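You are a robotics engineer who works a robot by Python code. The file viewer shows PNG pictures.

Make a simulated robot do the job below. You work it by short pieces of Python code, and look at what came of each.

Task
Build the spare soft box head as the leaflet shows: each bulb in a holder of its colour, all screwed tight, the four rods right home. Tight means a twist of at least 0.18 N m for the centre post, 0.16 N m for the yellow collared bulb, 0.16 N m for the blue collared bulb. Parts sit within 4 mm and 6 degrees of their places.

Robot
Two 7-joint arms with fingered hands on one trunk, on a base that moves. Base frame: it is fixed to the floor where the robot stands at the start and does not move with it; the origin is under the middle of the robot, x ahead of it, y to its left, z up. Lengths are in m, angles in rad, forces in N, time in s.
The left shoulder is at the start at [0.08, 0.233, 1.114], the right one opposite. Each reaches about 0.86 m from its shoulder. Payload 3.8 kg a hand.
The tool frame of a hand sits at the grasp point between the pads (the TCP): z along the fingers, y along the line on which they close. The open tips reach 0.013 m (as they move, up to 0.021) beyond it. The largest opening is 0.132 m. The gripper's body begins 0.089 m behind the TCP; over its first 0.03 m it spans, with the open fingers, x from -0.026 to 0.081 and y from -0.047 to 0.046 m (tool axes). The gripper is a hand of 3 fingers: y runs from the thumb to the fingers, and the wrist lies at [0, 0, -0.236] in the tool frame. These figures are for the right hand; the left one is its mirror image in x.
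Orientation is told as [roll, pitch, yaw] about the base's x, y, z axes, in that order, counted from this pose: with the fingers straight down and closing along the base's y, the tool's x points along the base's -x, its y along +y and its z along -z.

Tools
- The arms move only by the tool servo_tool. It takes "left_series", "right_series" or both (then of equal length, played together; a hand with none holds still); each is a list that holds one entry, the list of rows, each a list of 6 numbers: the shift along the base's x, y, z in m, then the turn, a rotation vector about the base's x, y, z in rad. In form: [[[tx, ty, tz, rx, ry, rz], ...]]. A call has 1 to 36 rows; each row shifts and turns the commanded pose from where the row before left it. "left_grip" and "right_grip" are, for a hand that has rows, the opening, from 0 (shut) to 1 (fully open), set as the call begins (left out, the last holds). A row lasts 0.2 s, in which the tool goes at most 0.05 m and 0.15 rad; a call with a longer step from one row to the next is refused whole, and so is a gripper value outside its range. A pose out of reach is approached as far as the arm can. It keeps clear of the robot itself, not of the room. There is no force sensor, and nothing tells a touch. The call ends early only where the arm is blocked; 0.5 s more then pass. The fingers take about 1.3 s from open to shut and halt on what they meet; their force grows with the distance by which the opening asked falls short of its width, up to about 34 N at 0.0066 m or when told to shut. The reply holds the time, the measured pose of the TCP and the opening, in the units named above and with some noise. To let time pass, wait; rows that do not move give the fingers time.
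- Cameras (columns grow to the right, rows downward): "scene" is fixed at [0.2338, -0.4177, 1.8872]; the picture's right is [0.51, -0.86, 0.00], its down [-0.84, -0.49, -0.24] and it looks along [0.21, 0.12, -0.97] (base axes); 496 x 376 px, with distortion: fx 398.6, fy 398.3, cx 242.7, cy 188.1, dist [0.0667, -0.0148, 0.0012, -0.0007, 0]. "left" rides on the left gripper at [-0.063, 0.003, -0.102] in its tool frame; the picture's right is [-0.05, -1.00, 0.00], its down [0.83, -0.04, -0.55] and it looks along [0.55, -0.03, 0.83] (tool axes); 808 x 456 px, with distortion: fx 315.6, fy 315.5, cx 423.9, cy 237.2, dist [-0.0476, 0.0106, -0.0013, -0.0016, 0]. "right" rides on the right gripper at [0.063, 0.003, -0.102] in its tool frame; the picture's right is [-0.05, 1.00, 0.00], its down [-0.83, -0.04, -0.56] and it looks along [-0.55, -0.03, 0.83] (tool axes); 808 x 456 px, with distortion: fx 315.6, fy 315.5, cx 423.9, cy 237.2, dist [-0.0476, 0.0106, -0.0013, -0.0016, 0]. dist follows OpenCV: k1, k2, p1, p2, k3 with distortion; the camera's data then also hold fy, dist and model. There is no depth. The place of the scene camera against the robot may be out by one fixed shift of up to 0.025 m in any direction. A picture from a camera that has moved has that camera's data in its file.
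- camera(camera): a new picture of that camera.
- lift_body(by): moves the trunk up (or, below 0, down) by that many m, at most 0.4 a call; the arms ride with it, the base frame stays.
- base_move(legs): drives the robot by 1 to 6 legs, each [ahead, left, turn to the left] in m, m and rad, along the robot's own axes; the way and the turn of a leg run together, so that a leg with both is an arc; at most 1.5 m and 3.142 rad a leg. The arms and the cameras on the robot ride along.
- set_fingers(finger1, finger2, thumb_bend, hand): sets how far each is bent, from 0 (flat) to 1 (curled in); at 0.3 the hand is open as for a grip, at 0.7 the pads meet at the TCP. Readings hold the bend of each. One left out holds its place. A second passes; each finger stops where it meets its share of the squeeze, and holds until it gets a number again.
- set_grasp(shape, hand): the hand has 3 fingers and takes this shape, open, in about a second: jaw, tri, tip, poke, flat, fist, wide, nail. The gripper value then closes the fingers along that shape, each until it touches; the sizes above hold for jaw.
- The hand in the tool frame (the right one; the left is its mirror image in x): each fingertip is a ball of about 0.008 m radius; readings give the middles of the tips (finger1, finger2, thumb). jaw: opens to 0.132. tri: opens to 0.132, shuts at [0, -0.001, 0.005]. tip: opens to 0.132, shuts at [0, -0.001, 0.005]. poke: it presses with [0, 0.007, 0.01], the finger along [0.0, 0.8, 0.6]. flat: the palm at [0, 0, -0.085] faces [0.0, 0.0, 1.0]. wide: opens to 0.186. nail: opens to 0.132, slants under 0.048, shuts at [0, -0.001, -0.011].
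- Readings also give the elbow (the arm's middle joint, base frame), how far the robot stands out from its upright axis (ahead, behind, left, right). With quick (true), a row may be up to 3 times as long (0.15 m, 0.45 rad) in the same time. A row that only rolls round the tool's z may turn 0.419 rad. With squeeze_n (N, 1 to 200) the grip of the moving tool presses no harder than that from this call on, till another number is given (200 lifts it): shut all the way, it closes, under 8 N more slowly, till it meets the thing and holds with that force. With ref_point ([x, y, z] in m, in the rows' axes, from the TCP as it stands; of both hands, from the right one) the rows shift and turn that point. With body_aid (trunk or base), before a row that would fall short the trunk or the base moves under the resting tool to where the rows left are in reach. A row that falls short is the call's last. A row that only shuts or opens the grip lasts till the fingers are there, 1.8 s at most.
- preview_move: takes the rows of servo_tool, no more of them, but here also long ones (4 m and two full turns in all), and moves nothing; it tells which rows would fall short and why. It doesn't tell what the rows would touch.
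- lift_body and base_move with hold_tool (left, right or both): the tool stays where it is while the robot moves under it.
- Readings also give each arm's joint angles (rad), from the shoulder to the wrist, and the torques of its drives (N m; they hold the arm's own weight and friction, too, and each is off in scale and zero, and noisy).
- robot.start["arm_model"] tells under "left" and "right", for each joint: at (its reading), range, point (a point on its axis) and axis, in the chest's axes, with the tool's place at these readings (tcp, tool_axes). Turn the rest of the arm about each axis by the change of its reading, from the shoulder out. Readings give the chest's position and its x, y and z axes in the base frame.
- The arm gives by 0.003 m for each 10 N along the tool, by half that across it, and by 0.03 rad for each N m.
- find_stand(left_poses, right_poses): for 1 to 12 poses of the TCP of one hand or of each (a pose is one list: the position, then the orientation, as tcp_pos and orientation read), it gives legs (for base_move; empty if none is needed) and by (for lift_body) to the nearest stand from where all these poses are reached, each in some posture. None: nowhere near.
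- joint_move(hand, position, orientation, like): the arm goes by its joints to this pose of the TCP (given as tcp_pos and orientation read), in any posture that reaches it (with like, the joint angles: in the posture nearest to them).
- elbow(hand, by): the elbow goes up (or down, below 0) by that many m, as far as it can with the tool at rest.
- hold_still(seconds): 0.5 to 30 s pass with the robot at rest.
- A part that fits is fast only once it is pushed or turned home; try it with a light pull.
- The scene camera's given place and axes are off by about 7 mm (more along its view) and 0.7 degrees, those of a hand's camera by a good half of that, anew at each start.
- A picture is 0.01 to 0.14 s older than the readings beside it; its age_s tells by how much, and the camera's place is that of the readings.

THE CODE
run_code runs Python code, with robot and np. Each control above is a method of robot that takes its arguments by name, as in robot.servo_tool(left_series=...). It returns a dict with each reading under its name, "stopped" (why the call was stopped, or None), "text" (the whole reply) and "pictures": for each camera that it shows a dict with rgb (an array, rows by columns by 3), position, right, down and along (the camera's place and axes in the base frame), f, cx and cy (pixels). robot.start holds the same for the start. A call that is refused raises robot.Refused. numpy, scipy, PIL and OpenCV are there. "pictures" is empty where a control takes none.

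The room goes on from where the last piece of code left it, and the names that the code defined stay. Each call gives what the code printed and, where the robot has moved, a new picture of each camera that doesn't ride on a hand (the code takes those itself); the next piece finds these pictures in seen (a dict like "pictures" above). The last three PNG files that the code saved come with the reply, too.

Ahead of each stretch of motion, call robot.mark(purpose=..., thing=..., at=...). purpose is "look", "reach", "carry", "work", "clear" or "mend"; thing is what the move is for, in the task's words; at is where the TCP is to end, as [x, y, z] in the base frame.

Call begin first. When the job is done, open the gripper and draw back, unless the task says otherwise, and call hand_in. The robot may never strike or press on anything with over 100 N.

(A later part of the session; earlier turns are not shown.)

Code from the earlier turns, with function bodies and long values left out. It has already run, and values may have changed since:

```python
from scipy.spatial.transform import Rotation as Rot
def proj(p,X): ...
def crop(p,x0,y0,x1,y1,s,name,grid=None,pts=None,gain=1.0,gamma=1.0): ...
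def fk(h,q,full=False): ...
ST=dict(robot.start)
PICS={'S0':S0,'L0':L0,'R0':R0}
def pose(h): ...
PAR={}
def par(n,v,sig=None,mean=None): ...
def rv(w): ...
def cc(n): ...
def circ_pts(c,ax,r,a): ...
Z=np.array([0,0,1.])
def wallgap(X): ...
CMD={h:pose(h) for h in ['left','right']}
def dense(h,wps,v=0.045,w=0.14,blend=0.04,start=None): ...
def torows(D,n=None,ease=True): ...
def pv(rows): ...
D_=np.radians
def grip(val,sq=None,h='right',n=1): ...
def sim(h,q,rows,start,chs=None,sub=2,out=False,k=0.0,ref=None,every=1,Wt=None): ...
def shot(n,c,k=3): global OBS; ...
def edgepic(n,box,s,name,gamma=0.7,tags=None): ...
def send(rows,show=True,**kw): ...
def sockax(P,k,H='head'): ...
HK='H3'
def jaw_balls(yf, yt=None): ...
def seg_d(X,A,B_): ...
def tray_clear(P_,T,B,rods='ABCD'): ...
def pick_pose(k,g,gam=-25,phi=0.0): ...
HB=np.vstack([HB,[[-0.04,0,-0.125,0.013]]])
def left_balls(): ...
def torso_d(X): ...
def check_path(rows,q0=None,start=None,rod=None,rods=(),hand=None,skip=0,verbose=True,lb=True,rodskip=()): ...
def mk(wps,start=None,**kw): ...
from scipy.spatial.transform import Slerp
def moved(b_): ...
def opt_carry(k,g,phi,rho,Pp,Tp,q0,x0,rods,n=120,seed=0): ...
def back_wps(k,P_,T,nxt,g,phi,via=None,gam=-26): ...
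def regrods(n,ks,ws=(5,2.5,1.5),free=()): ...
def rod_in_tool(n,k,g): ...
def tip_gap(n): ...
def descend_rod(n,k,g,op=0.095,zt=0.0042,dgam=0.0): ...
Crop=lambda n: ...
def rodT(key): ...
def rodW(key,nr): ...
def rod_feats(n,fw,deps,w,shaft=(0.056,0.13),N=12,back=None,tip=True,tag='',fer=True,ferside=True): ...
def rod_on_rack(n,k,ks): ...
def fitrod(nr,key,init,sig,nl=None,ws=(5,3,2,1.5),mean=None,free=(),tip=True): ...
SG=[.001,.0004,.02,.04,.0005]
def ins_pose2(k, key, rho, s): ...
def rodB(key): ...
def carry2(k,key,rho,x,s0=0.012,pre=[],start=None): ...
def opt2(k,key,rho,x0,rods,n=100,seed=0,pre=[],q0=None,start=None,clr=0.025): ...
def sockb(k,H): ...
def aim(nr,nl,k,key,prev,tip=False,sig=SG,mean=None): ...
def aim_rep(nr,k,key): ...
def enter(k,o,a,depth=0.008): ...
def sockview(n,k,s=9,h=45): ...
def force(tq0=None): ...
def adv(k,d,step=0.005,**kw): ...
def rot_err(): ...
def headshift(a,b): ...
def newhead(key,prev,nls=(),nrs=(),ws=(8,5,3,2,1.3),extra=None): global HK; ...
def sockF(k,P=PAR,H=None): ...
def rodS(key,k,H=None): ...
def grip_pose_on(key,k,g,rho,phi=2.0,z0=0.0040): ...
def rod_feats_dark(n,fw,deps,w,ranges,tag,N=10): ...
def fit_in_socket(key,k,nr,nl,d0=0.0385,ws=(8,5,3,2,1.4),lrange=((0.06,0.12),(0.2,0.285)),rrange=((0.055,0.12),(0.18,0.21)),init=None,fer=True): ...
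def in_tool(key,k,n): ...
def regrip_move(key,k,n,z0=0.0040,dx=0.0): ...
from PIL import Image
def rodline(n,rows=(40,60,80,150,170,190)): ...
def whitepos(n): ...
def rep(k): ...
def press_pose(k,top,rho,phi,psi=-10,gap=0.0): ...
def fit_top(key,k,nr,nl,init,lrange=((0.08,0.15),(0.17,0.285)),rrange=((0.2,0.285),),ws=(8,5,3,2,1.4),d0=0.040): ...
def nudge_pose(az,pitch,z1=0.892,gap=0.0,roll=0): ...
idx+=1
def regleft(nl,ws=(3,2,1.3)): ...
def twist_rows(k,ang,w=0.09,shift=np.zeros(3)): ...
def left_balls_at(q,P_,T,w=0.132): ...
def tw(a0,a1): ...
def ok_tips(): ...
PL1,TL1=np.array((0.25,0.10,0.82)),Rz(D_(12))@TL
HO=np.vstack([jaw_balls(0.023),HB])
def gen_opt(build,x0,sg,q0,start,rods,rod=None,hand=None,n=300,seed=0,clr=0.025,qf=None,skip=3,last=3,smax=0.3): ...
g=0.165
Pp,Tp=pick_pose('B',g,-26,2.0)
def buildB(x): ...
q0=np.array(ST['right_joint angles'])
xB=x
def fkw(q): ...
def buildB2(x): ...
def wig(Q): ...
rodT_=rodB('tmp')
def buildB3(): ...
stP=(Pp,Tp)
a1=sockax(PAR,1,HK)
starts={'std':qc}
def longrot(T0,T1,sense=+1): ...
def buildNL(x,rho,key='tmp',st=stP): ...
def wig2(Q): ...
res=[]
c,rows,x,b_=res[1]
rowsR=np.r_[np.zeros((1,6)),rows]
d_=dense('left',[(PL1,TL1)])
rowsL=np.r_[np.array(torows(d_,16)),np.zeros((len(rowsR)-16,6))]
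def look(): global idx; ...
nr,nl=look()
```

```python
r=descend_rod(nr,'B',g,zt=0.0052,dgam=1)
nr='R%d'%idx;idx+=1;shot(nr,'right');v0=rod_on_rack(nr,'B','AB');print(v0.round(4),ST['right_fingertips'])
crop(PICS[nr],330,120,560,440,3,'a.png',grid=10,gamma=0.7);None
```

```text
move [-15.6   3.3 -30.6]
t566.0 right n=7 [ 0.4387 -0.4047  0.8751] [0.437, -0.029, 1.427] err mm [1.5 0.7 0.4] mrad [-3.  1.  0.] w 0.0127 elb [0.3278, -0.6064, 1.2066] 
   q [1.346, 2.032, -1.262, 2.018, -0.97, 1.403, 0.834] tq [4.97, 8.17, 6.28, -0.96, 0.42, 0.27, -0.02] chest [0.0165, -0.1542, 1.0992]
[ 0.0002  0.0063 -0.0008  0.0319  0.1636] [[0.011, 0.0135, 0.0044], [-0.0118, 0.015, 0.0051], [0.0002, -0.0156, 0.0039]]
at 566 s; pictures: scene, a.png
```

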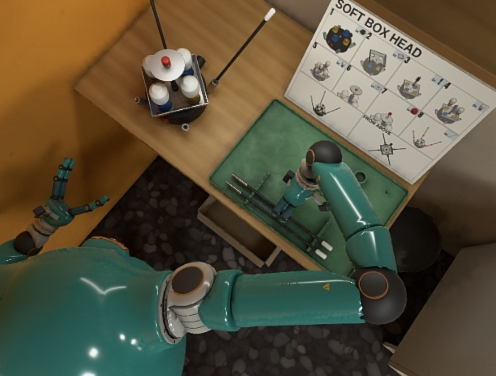

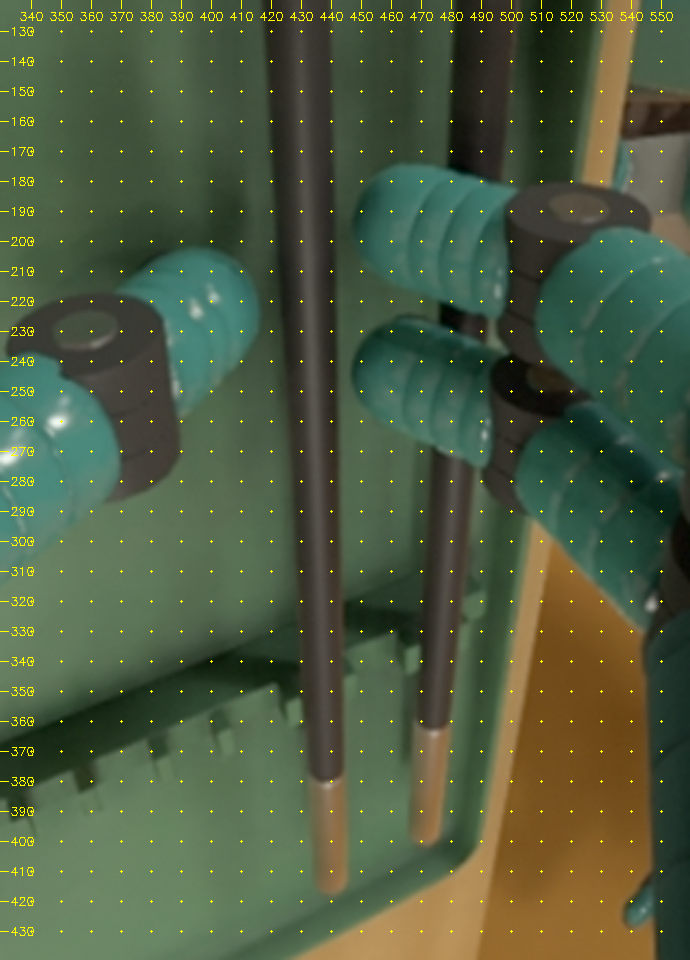

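```python
P_,T=CMD['right']
r=send({'right':np.r_[mk([(P_+T[:,2]*0.0005,None,0.002)]),np.zeros((1,6))]},right_grip=0.0,squeeze_n=18);print(ST['right_fingertips'])
nr='R%d'%idx;idx+=1;shot(nr,'right');v0=rod_on_rack(nr,'B','AB');print(v0.round(4))
crop(PICS[nr],370,150,500,290,6,'a.png',grid=10,gamma=0.7)
par('hB',v0,SG);stP=(CMD['right'][0].copy(),CMD['right'][1].copy());q0=np.array(ST['right_joint angles']);rho=-40
bN=lambda x:buildNL(x,rho,'hB',stP)
x,c=gen_opt(bN,[0.50,-0.25,1.08,0,0,0,0.45,0.04,1.13,0,0,0],np.array([.025]*3+[.12]*3+[.025]*3+[.12]*3),q0,stP,(0,3),rod=rodB('hB'),n=300,qf=lambda Q:0.04*np.abs(np.diff(Q,axis=0)).sum(),skip=5,last=4)
print(x.round(3),c);rows=mk(bN(x),blend=0.05);r_=check_path(rows,rod=rodB('hB'),rods=(0,3),skip=5);print(r_['Q'][::4].round(2));print(pv({'right':rows}))
check_path(mk([ins_pose2(1,'hB',rho,-0.044)],start=r_['end']),q0=r_['q'],start=r_['end'],rods=(0,3));None
```

```text
t567.1 right n=2 [ 0.438  -0.4047  0.8739] [0.437, -0.029, 1.427] err mm [ 1.   0.6 -0.3] mrad [-3.  1.  0.] w 0.0035 elb [0.3276, -0.6011, 1.2033] 
   q [1.344, 2.03, -1.264, 2.018, -0.972, 1.4, 0.833] tq [4.74, 7.67, 6.25, -1.01, 0.44, 0.29, -0.02] chest [0.0166, -0.1542, 1.0991]
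[[0.0128, 0.0099, 0.0051], [-0.0119, 0.0092, 0.0053], [-0.0003, -0.0093, 0.0042]]
[ 0.0007  0.0052 -0.0009  0.0319  0.1638]
[ 0.464 -0.1    1.033  0.118  0.211  0.287  0.449  0.084  1.046 -0.153
  0.257 -0.02 ] 1.9409960526039567
 n 34 qend [ 1.68  1.02 -0.96  2.02 -1.94  0.67 -1.49] margin [1.19 0.47 1.3  0.29 0.92 0.4  1.51] minJ4 2.01 step [0.04 0.06 0.05 0.04 0.06 0.08 0.14] err 0.0
    {'rod-sock': (3, 33), 'rod-body': (27, 33), 'rod-disc': (28, 20), 'rod-refl': (33, 28), 'h-bulb': (40, 21), 'h-disc': (47, 23), 'rod-bulb': (48, 17)}
[[ 1.34  2.03 -1.26  2.02 -0.97  1.4   0.83]
 [ 1.43  2.1  -1.16  2.01 -0.89  1.58  0.87]
 [ 1.57  1.96 -0.98  2.15 -0.98  1.58  0.78]
 [ 1.69  1.73 -0.87  2.22 -1.13  1.55  0.62]
 [ 1.76  1.5  -0.83  2.21 -1.32  1.49  0.34]
 [ 1.78  1.33 -0.83  2.21 -1.54  1.38 -0.01]
 [ 1.76  1.18 -0.86  2.18 -1.76  1.2  -0.43]
 [ 1.74  1.06 -0.9   2.08 -1.88  0.98 -0.95]
 [ 1.71  1.01 -0.95  2.01 -1.93  0.7  -1.47]]
preview 34 rows: every row is in reach
True
 n 3 qend [ 1.56  1.07 -0.99  2.02 -1.95  0.56 -1.58] margin [1.29 1.42 1.58 0.49 0.91 1.34 1.42] minJ4 2.02 step [0.06 0.03 0.02 0.   0.01 0.05 0.04] err 0.0
    {'h-bulb': (27, 2), 'h-disc': (36, 2)}
at 567 s; pictures: scene, a.png
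```

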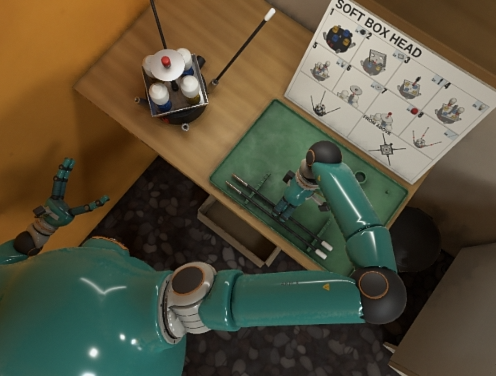

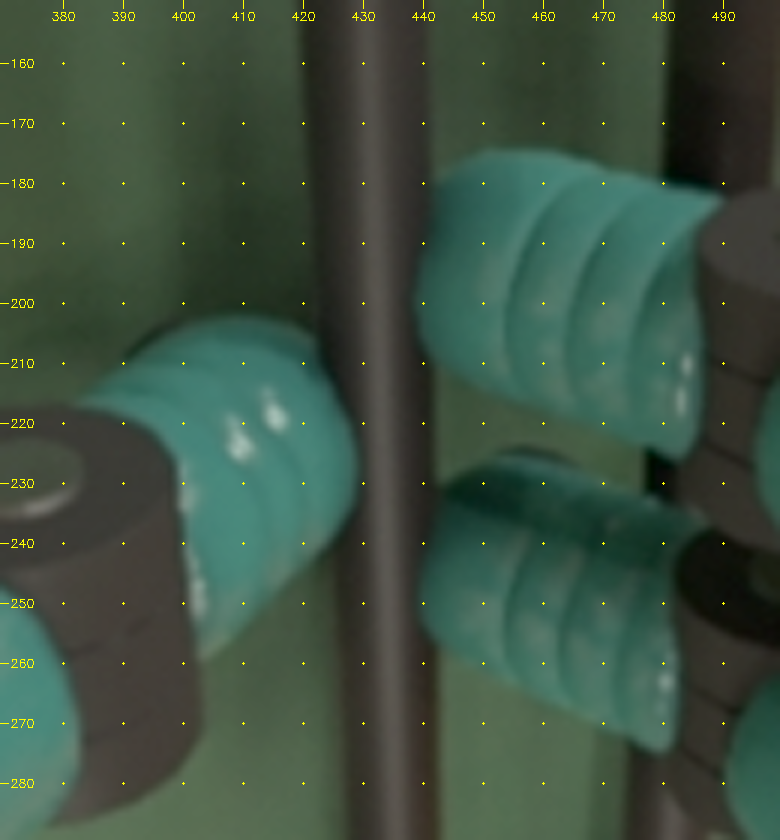

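```python
robot.mark(purpose='carry',thing='rod',at=ins_pose2(1,'hB',rho,-0.04)[0].round(4).tolist())
r=send({'right':rows[:7]},show=False);f=np.array(ST['right_fingertips']);print(f);assert (f[0,1]+f[1,1])/2-f[2,1]>0.017
r=send({'right':rows[7:]});print(ST['right_fingertips'])
nr,nl=look()
o,a=aim(nr,None,1,'b1','hB')
edgepic(nr,(380,300,500,456),6,'a.png')
q=cc(nl);M,Fm=sockF(1);pts=[proj(q,circ_pts(M,Fm[:,0],0.01,np.linspace(0,2*np.pi,24))),proj(q,o+np.outer(np.linspace(0,0.06,7),a))]
crop(PICS[nl],330,0,450,140,8,'b.png',grid=10,pts=np.concatenate(pts),gamma=0.6);None
```

```text
[[ 0.0128  0.0099  0.0051]
 [-0.0119  0.0092  0.0053]
 [-0.0003 -0.0093  0.0042]]
t574.7 right n=27 [0.4401 0.1354 1.0524] [0.662, 1.035, -0.829] err mm [ 1.7 -0.4 -0.5] mrad [2. 4. 2.] w 0.0038 elb [0.4886, -0.373, 1.1036] 
   q [1.721, 1.047, -1.028, 2.014, -1.936, 0.611, -1.468] tq [15.23, 4.48, 8.75, -0.32, -0.34, -0.97, 0.01] chest [0.0165, -0.1543, 1.0999]
[[0.0128, 0.0099, 0.0051], [-0.0119, 0.0092, 0.0053], [-0.0003, -0.0093, 0.0042]]
b1 [ 0.0003  0.0049 -0.0049  0.0257  0.1639] sd [0.     0.0004 0.0006 0.0042 0.0005] tip in tool [-163.8   -0.6    9.1]
tip-mouth mm (axial,y,z) [11.1  1.1 -1.6] tilt mrad [7. 5.] rod [ 0.0003  0.0049 -0.0049  0.0258  0.1639] pic [ 0.4  0.7  0.3  1.8  0.4 -1.1] sb [0.00547243]
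at 575 s; pictures: scene, a.png, b.png
```

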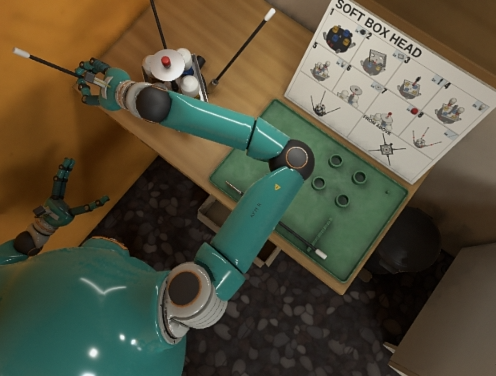

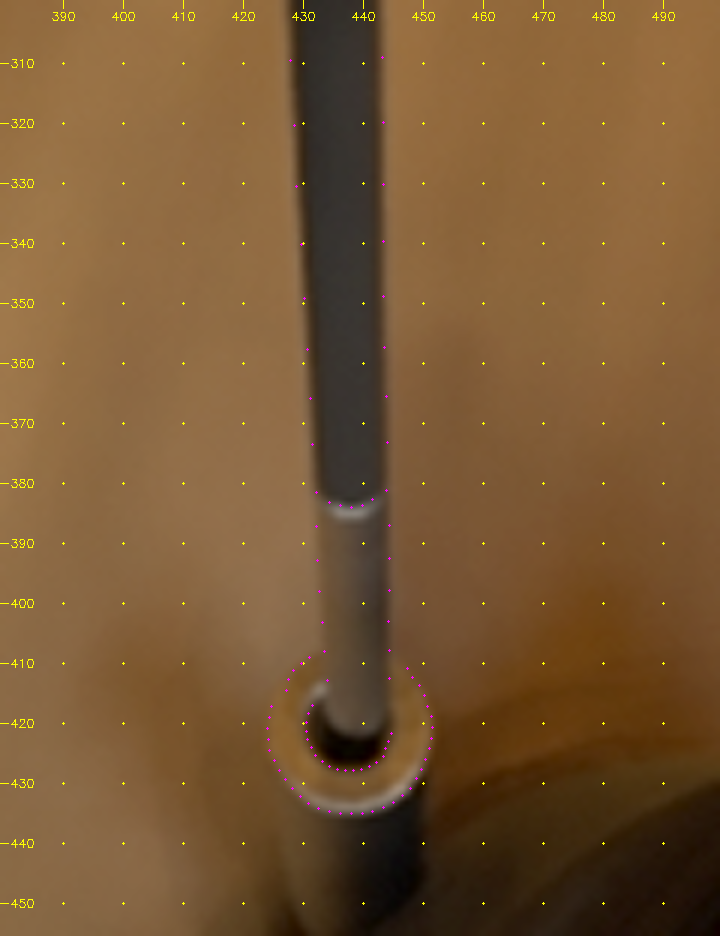

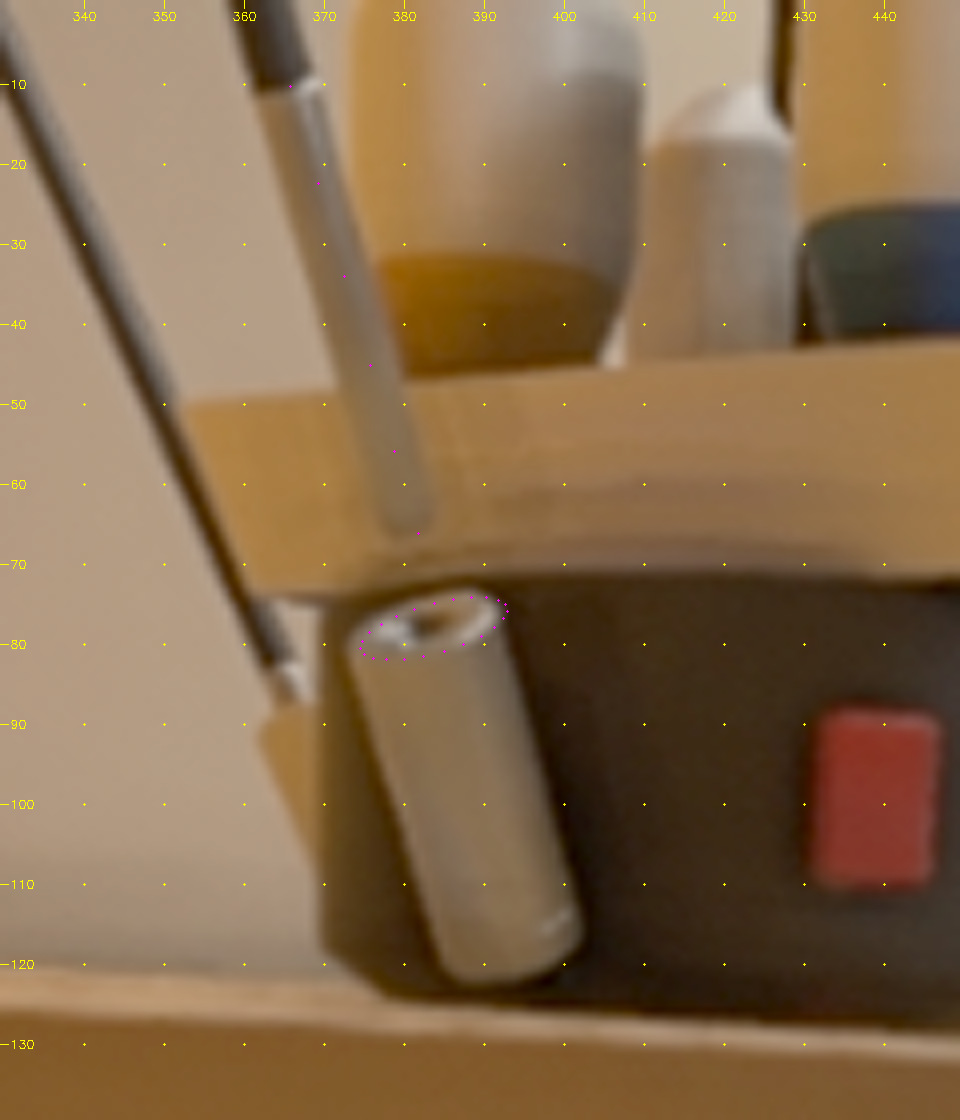

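```python
TQ0=np.array(ST['right_joint torques']);T=pose('right')[1]
r=send({'right':enter(1,o+T[:,2]*0.0004,a,0.008)},show=False);rep(1)
nr,nl=look();ims=[crop(PICS[nl],340,20,430,130,7,None,grid=10,gamma=0.6)]
F=force()@sockax(PAR,1,HK);lag=(pose('right')[0]-CMD['right'][0])@sockax(PAR,1,HK)
Image.fromarray(sockview(nr,1)).save('a.png')
if F<3.5 and lag<0.003:
    adv(1,0.033,0.008);nr,nl=look();ims.append(crop(PICS[nl],340,20,430,130,7,None,grid=10,gamma=0.6));Image.fromarray(sockview(nr,1)).save('c.png')
Image.fromarray(np.concatenate(ims,1)).save('b.png')
```

```text
t 576.1 F axial 0.3 F tool yz [0.6 0.2] lag mm 0.0 lat [1.5 0.5] rot [-4.  1.  2.] w 0.0034 [[0.0128, 0.0099, 0.0051], [-0.0119, 0.0092, 0.0053], [-0.0003, -0.0093, 0.0042]]
t 577.5 adv 0.033 F axial 4.7 F tool yz [1.2 1.3] lag mm 1.4 lat [2.1 0.1] w 0.0034 [[0.0128, 0.0099, 0.0051], [-0.0119, 0.0092, 0.0053], [-0.0003, -0.0093, 0.0042]] None
at 578 s; pictures: scene, a.png, c.png, b.png
```

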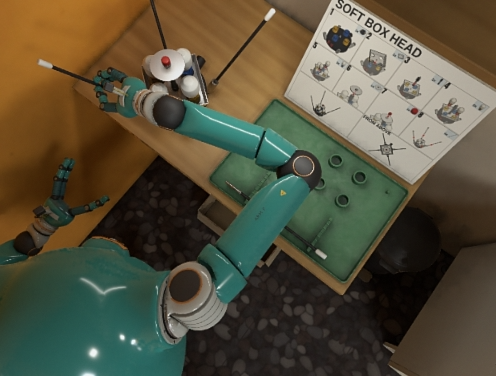

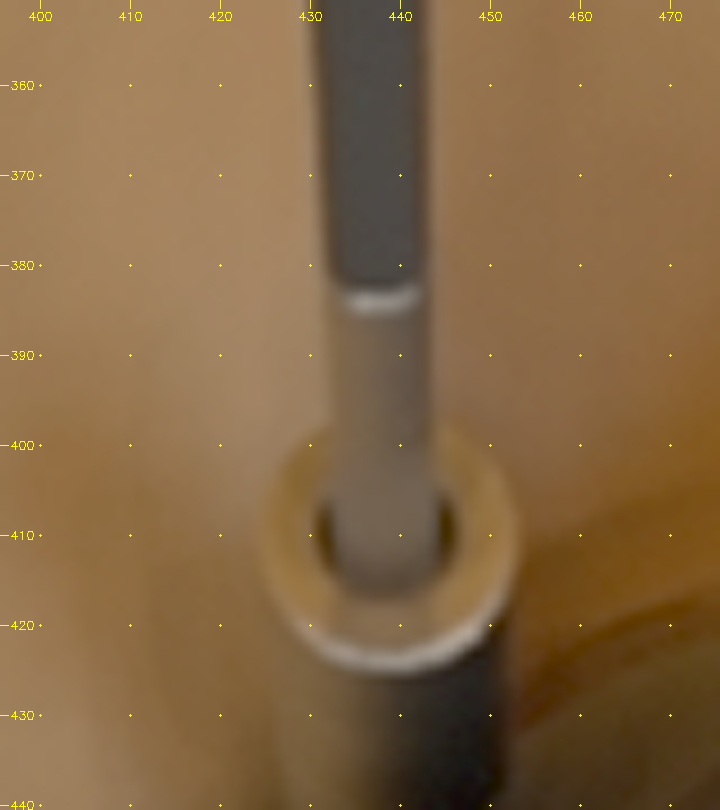

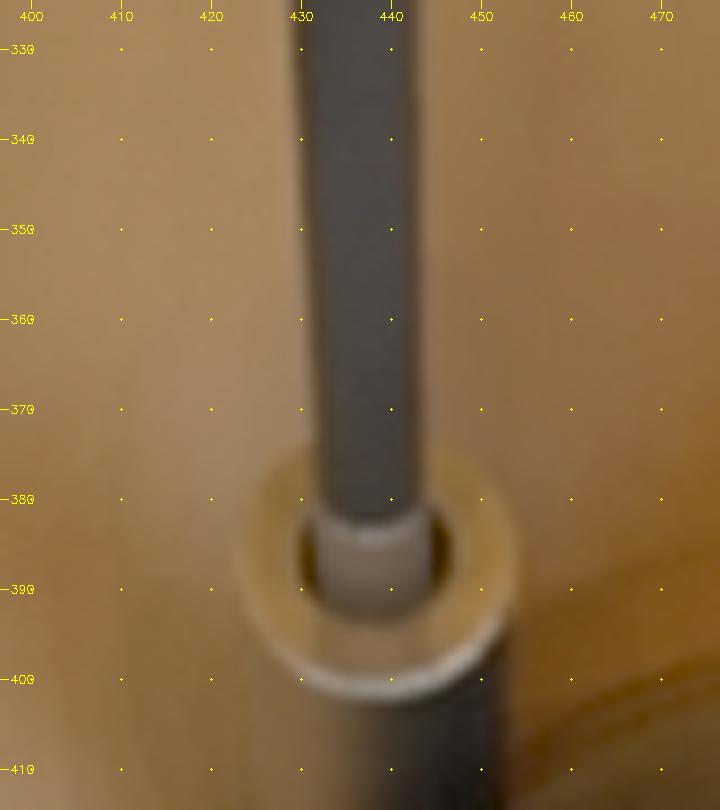

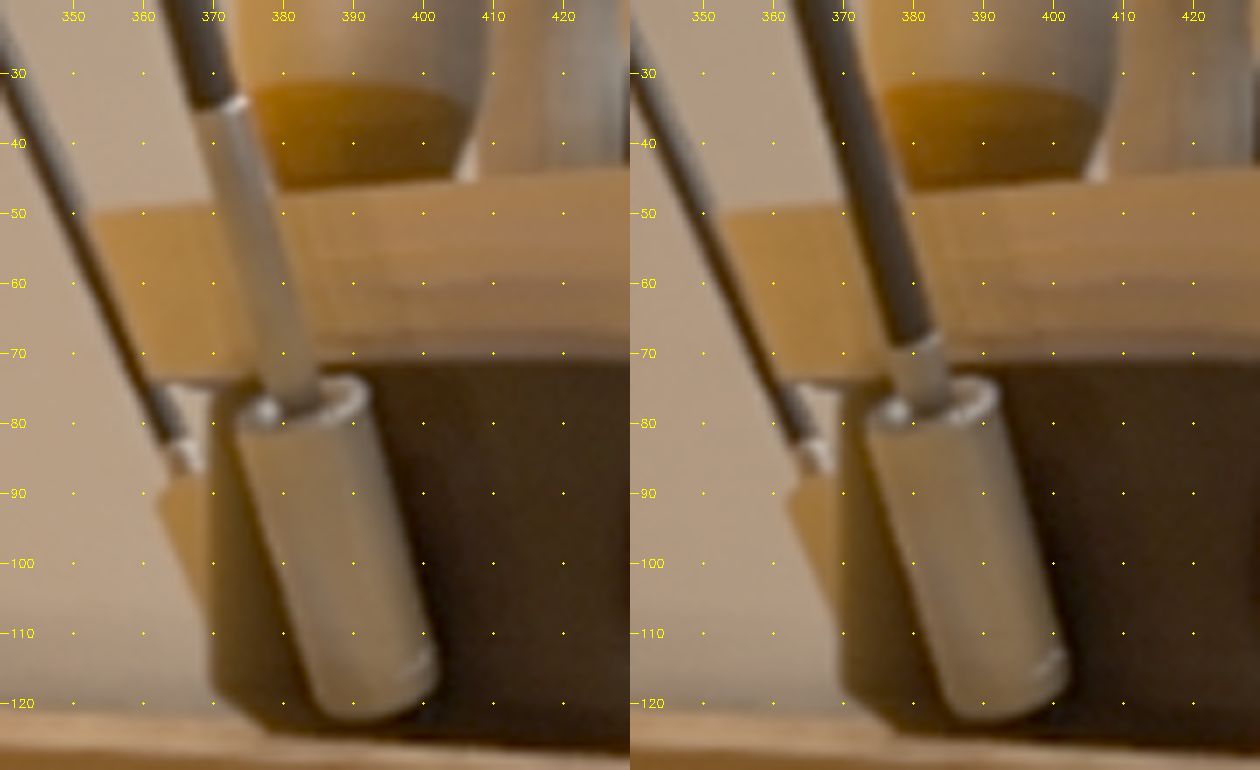

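```python
P_,T=CMD['right'];gA=0.17;Pp,Tp=pick_pose('A',gA,-26,2.0);ak=sockax(PAR,1,HK);q0=np.array(ST['right_joint angles']);w_=longrot(Tp,T)
Pa=P_-T[:,2]*0.035+ak*0.015
def buildA(x): return [(Pa,None,0.02),(x[0:3],rv(x[3:6])@rv(w_*0.6)@Tp),(Pp-Tp[:,2]*0.10,Tp),(Pp-Tp[:,2]*0.035,None,0.025)]
x,c=gen_opt(buildA,[0.45,-0.08,1.06,0,0,0],np.array([.025]*3+[.15]*3),q0,CMD['right'],(0,1,3),hand=HO,n=160,qf=wig2)
print(x.round(3),c);rowsA=mk(buildA(x),blend=0.05);rA=check_path(rowsA,rods=(0,1,3),hand=HO,skip=2);print(rA['Q'][::4].round(2))
par('tmp',[0,0.0045,-0.005,D_(2),gA],SG);qP=sim('right',rA['q'],mk([(Pp,None)],start=rA['end']),rA['end'],k=0)[-1][0];stP=(Pp,Tp);a2=sockax(PAR,2,HK)
def buildNR(x,rho,key='tmp',st=stP):
    Pi,Ti=ins_pose2(2,key,rho,0.012);S_=Slerp([0,1],Rot.from_matrix([st[1],Ti]))
    return [(st[0]+Z*0.025,None,0.012),(st[0]+Z*0.07,None,0.03),(x[0:3],rv(x[3:6])@S_(0.6).as_matrix()),(Pi+a2*0.022,Ti,0.03),(Pi,None,0.011)]
for rho in (-80,-95,-110,-125):
    rows=mk(buildNR(np.array([0.44,-0.27,1.06,0,0,0]),rho)+[ins_pose2(2,'tmp',rho,-0.042)],start=stP,blend=0.05);print(rho);check_path(rows,q0=qP,start=stP,rod=rodB('tmp'),rods=(0,1,3),skip=5)
```

```text
[ 0.469 -0.08   1.041 -0.063  0.13   0.474] 1.8811165853290226
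 n 33 qend [ 1.48  2.1  -1.32  2.05 -0.93  1.49  0.84] margin [1.17 0.47 1.24 0.21 0.88 0.32 1.46] minJ4 1.93 step [0.03 0.05 0.05 0.05 0.08 0.08 0.16] err 0.0
    {'h-table': (2, 32), 'h-bulb': (24, 5), 'h-disc': (32, 4), 'h-rod1': (35, 2)}
[[ 1.61  1.09 -1.05  2.03 -1.98  0.52 -1.53]
 [ 1.63  1.26 -0.97  2.2  -1.92  0.67 -1.26]
 [ 1.7   1.42 -0.9   2.29 -1.71  0.96 -0.81]
 [ 1.77  1.55 -0.88  2.27 -1.43  1.2  -0.48]
 [ 1.8   1.67 -0.91  2.3  -1.32  1.37 -0.04]
 [ 1.78  1.78 -0.96  2.26 -1.19  1.51  0.3 ]
 [ 1.72  1.91 -1.04  2.16 -1.06  1.61  0.56]
 [ 1.61  2.03 -1.15  2.01 -0.95  1.67  0.76]
 [ 1.5   2.09 -1.3   2.02 -0.92  1.53  0.84]]
-80
 n 20 qend [ 1.57  1.4  -1.32  1.53 -0.03  1.49  2.38] margin [1.32 0.42 1.19 0.4  1.89 0.08 0.53] minJ4 1.53 step [0.04 0.09 0.06 0.08 0.08 0.11 0.16] err 0.0
    {'rod-sock': (-15, 18), 'rod-body': (1, 19), 'rod-table': (4, 19), 'rod-refl': (27, 18), 'rod-ownarm': (33, 9)}
-95
 n 22 qend [ 1.47  1.52 -1.35  1.7   0.18  1.28  2.22] margin [1.38 0.42 1.19 0.4  1.89 0.13 0.7 ] minJ4 1.63 step [0.04 0.08 0.05 0.08 0.09 0.12 0.13] err 0.0
    {'rod-sock': (-15, 21), 'rod-body': (1, 21), 'rod-table': (4, 21), 'rod-refl': (27, 20), 'rod-ownarm': (37, 10)}
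-110
 n 23 qend [ 1.39  1.62 -1.41  1.88  0.44  1.11  1.98] margin [1.42 0.42 1.16 0.4  1.89 0.16 0.93] minJ4 1.65 step [0.04 0.09 0.06 0.08 0.1  0.12 0.11] err 0.0
    {'rod-sock': (-15, 22), 'rod-body': (1, 22), 'rod-table': (4, 22), 'rod-refl': (27, 21), 'rod-ownarm': (43, 10), 'arm-table': (48, 22)}
-125
 n 25 qend [ 1.32  1.67 -1.48  2.06  0.77  1.01  1.65] margin [1.44 0.42 1.08 0.3  1.89 0.19 1.17] minJ4 1.66 step [0.04 0.1  0.05 0.09 0.14 0.11 0.09] err 0.0
    {'rod-sock': (-15, 24), 'rod-body': (1, 24), 'rod-table': (4, 24), 'arm-table': (20, 24), 'h-table': (22, 24), 'rod-refl': (27, 23), 'rod-ownarm': (47, 11)}
at 578 s; pictures: none, as the robot has not moved
```

```python
print(tray_clear(*pick_pose('A',gA,-25,2.0),np.vstack([jaw_balls(0.0143),HB]),'A'),tray_clear(Pp-Tp[:,2]*0.02,Tp,HO,'A'))
Pa=P_-T[:,2]*0.035+ak*0.025
rowsA=np.r_[np.zeros((1,6)),mk(buildA(x),blend=0.05)];check_path(rowsA,rods=(0,1,3),hand=HO,skip=3);assert pv({'right':rowsA})
robot.mark(purpose='reach',thing='rod',at=Pp.round(4).tolist())
r=send({'right':rowsA},right_grip=0.22,squeeze_n=18)
nr,nl=look();regrods(nr,'A');edgepic(nr,(150,0,750,456),2,'a.png');crop(PICS[nl],300,0,560,150,5,'b.png',gamma=0.6);None
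```

```text
{'floor': -0.4, 'rimN': 3.5, 'rimR': 166.9, 'rodA': 2.6} {'floor': 13.5, 'rimN': 24.6, 'rimR': 177.0, 'rodA': 18.3}
 n 35 qend [ 1.49  2.1  -1.33  2.05 -0.93  1.49  0.84] margin [1.16 0.47 1.24 0.21 0.88 0.32 1.47] minJ4 1.93 step [0.03 0.05 0.04 0.05 0.08 0.08 0.17] err 0.0
    {'h-table': (2, 34), 'h-bulb': (30, 7), 'h-rod1': (30, 3), 'h-disc': (36, 6)}
preview 35 rows: every row is in reach
t585.7 right n=35 [ 0.4275 -0.4104  0.906 ] [0.459, -0.033, 1.427] err mm [ 1.  -0.1  0.7] mrad [2. 5. 1.] w 0.0287 elb [0.3074, -0.6102, 1.2142] 
   q [1.487, 2.086, -1.337, 2.037, -0.934, 1.491, 0.834] tq [4.42, 6.79, 6.75, -0.97, 0.51, 0.22, 0.04] chest [0.0163, -0.1541, 1.1015]
pic [ 0.6 -0.1  0.7  0.3  0.7 -0.1] rr [0.00374542 0.00384587]
at 586 s; pictures: scene, a.png, b.png
```

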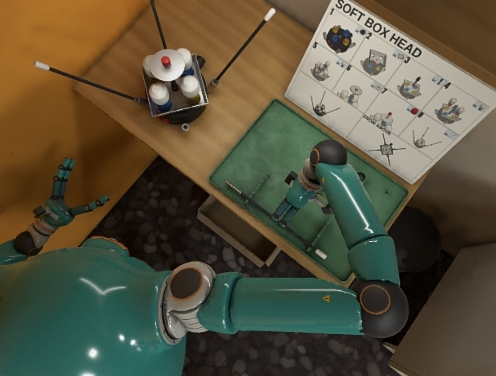

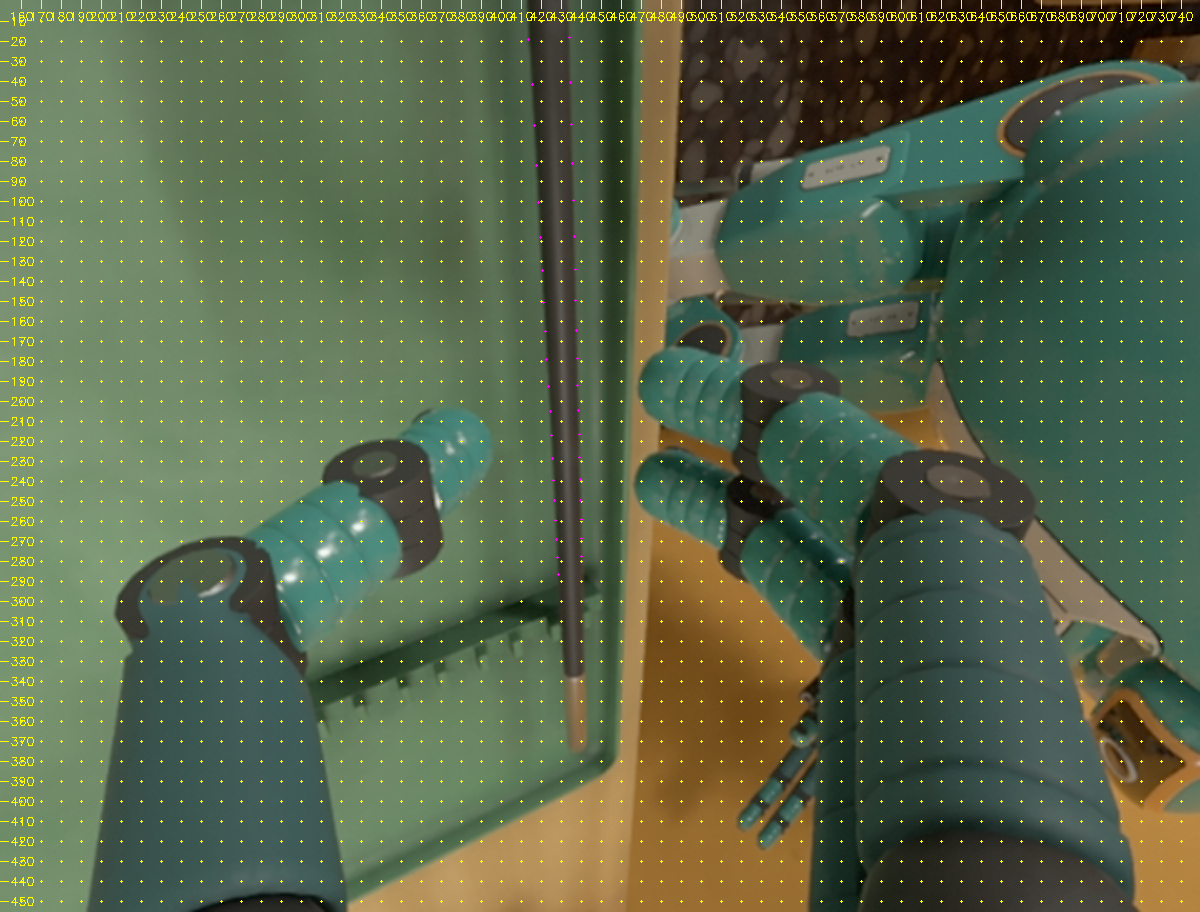

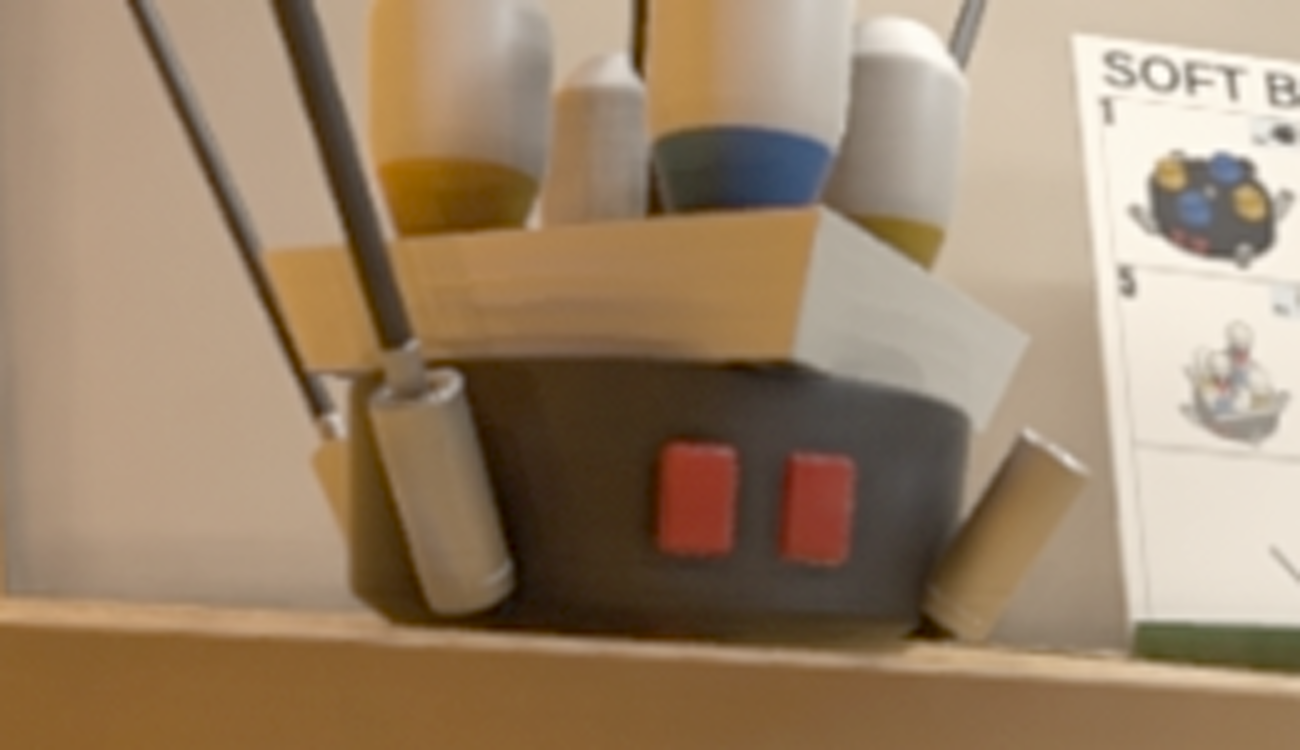

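```python
r=descend_rod(nr,'A',gA,zt=0.0048,dgam=1)
nr='R%d'%idx;idx+=1;shot(nr,'right');v0=rod_on_rack(nr,'A','A');print(v0.round(4),ST['right_fingertips'])
crop(PICS[nr],330,120,560,440,3,'a.png',grid=10,gamma=0.7);None
```

```text
move [-15.9   3.6 -32.3]
t587.6 right n=7 [ 0.4114 -0.4065  0.8738] [0.436, -0.03, 1.429] err mm [0.8 0.1 0.8] mrad [-2. -0.  2.] w 0.0126 elb [0.3074, -0.6102, 1.2142] 
   q [1.433, 2.086, -1.377, 2.122, -0.991, 1.36, 0.859] tq [3.45, 6.86, 5.12, -0.88, 0.3, 0.29, -0.06] chest [0.0162, -0.154, 1.1016]
[-0.0004  0.0051 -0.002   0.0319  0.1686] [[0.0115, 0.0137, 0.0054], [-0.0114, 0.0141, 0.0051], [0.0001, -0.0144, 0.0044]]
at 588 s; pictures: scene, a.png
```

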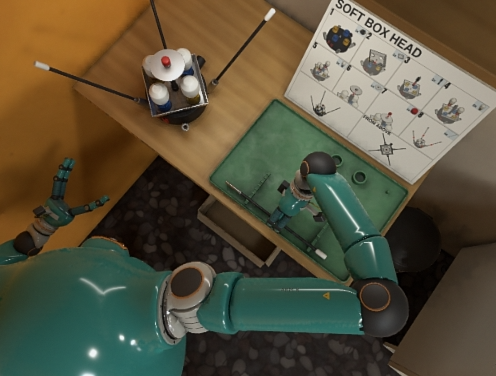

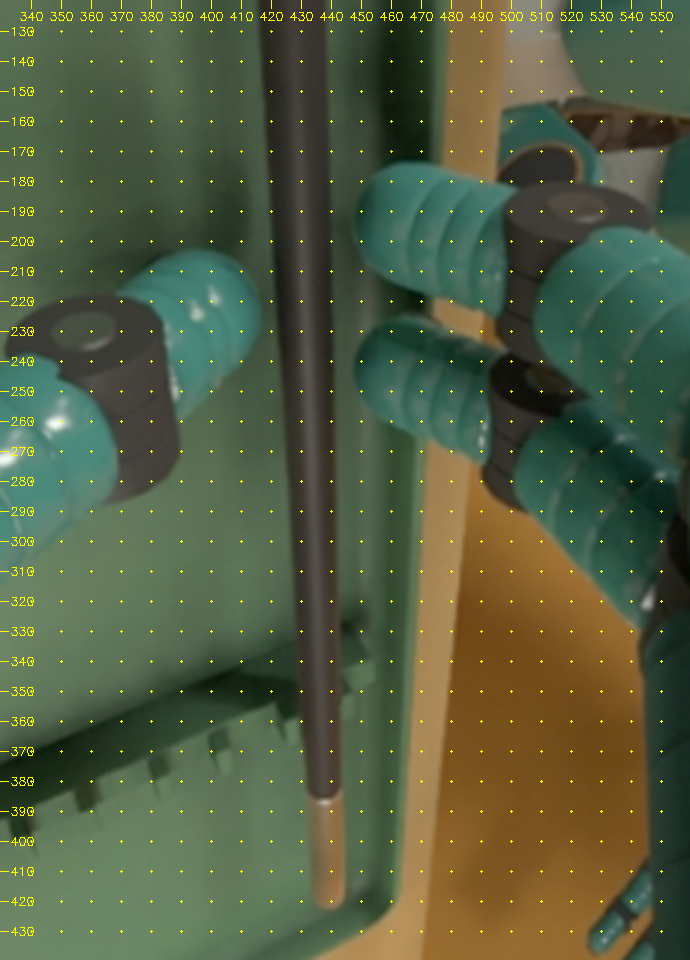

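```python
grip(0.0,18,n=2)
nr='R%d'%idx;idx+=1;shot(nr,'right');v0=rod_on_rack(nr,'A','A');print(v0.round(4))
crop(PICS[nr],370,150,500,290,6,'a.png',grid=10,gamma=0.7)
par('hA',v0,SG);stP=(CMD['right'][0].copy(),CMD['right'][1].copy());q0=np.array(ST['right_joint angles']);rho=-105
bN=lambda x:buildNR(x,rho,'hA',stP)
rodA_=rodB('hA')
def own(Q):
    m=1
    for q in Q[5::2]:
        p,T,pts,_=fk('right',q,True);X=p+rodA_[14::2,:3]@T.T
        m=min(m,seg_d(X,pts[3],pts[5]).min()-0.055,seg_d(X,pts[1],pts[3]).min()-0.06)
    return 0.04*np.abs(np.diff(Q,axis=0)).sum()+max(0,0.055-m)*30
x,c=gen_opt(bN,[0.44,-0.27,1.06,0,0,0],np.array([.025]*3+[.12]*3),q0,stP,(0,1,3),rod=rodA_,n=250,qf=own,skip=5,last=4)
print(x.round(3),c);rows=mk(bN(x),blend=0.05);r_=check_path(rows,rod=rodA_,rods=(0,1,3),skip=5);print(r_['Q'][::4].round(2));print(pv({'right':rows}))
check_path(mk([ins_pose2(2,'hA',rho,-0.044)],start=r_['end']),q0=r_['q'],start=r_['end'],rods=(0,1,3));None
```

```text
t588.6 right n=2 [ 0.4113 -0.4068  0.8733] [0.436, -0.03, 1.429] err mm [ 0.7 -0.2  0.3] mrad [-2. -0.  2.] w 0.0043 elb [0.3074, -0.6102, 1.2142] 
   q [1.433, 2.087, -1.379, 2.122, -0.991, 1.358, 0.859] tq [4.03, 6.36, 6.23, -0.83, 0.45, 0.28, 0.0] chest [0.0162, -0.1541, 1.1015]
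   tips [[0.0121, 0.0101, 0.0044], [-0.0117, 0.0087, 0.0057], [0.0003, -0.0101, 0.0043]] [0.7, 0.7, 0.69]
[-0.0004  0.0039 -0.0022  0.0313  0.1696]
[ 0.398 -0.28   0.979  0.012 -0.241 -0.013] 1.1709914462840119
 n 22 qend [ 1.45  1.73 -1.36  1.94  0.38  1.15  2.13] margin [1.45 0.41 1.19 0.38 1.87 0.38 0.85] minJ4 1.87 step [0.04 0.05 0.05 0.05 0.09 0.08 0.1 ] err 0.0
    {'rod-sock': (3, 21), 'rod-body': (27, 21), 'rod-refl': (33, 21), 'rod-table': (48, 10)}
[[ 1.43  2.09 -1.38  2.12 -0.99  1.36  0.86]
 [ 1.52  2.16 -1.26  2.12 -0.9   1.53  0.9 ]
 [ 1.5   1.99 -1.26  1.95 -0.6   1.62  1.28]
 [ 1.46  1.92 -1.31  1.9  -0.28  1.52  1.6 ]
 [ 1.46  1.81 -1.33  1.87  0.06  1.41  1.94]
 [ 1.46  1.77 -1.35  1.98  0.39  1.15  2.15]]
preview 22 rows: every row is in reach
True
 n 3 qend [ 1.41  1.58 -1.39  1.81  0.35  1.16  2.07] margin [1.52 0.84 1.18 0.57 2.48 0.85 0.87] minJ4 1.81 step [0.02 0.07 0.02 0.07 0.02 0.   0.03] err 0.0
    {}
at 589 s; pictures: scene, a.png
```

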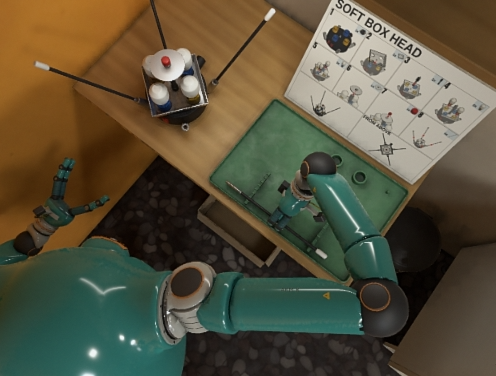

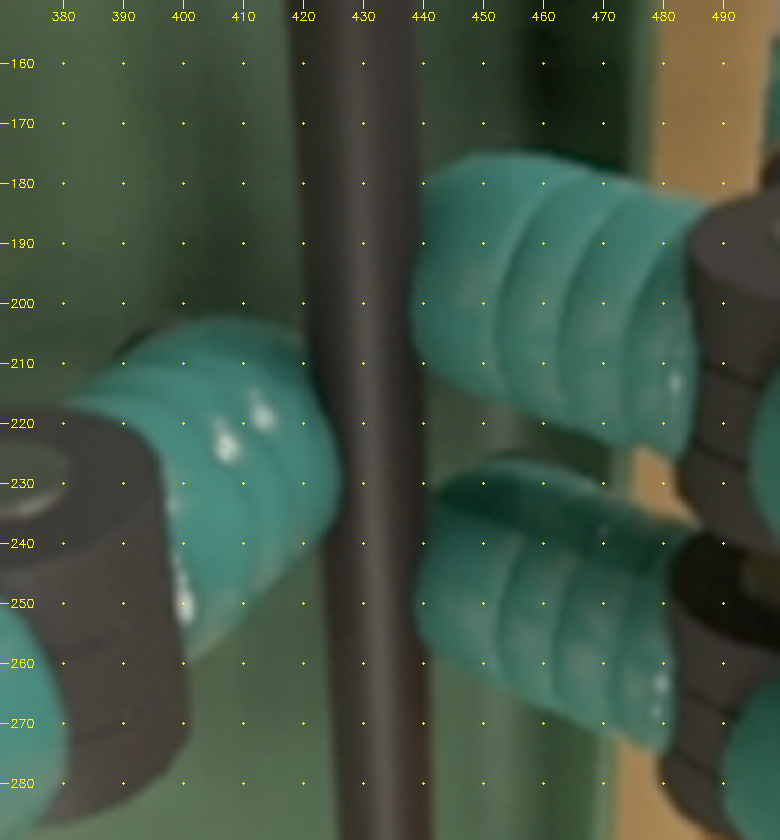

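```python
robot.mark(purpose='carry',thing='rod',at=ins_pose2(2,'hA',rho,-0.04)[0].round(4).tolist())
r=send({'right':rows});print(ST['right_fingertips'])
nr,nl=look()
o,a=aim(nr,None,2,'a1','hA')
edgepic(nr,(380,300,500,456),6,'a.png')
q=cc(nl);M,Fm=sockF(2);pts=[proj(q,circ_pts(M,Fm[:,0],0.01,np.linspace(0,2*np.pi,24))),proj(q,o+np.outer(np.linspace(0,0.06,7),a))]
crop(PICS[nl],470,10,590,140,8,'b.png',grid=10,pts=np.concatenate(pts),gamma=0.6);None
```

```text
t593.5 right n=22 [ 0.4408 -0.1374  1.0554] [1.783, 1.058, 0.721] err mm [ 2.5  1.4 -0.4] mrad [ 4. -1. -2.] w 0.0042 elb [0.3971, -0.5628, 1.1515] 
   q [1.426, 1.712, -1.344, 1.932, 0.377, 1.15, 2.122] tq [8.49, 6.76, 7.49, -0.48, 0.95, 0.57, 0.02] chest [0.0164, -0.1544, 1.1026]
[[0.0121, 0.0101, 0.0044], [-0.0117, 0.0087, 0.0057], [-0.0001, -0.0099, 0.0021]]
a1 [-0.0002  0.0034 -0.002   0.0306  0.1697] sd [0.     0.0004 0.0006 0.004  0.0005] tip in tool [-169.6   -0.5    8.6]
tip-mouth mm (axial,y,z) [10.  2. -0.] tilt mrad [-3. -2.] rod [-0.0002  0.0034 -0.002   0.0306  0.1697] pic [ 0.4 -1.1 -0.2  0.6  0.3 -0.1] sb [0.00547344]
at 593 s; pictures: scene, a.png, b.png
```

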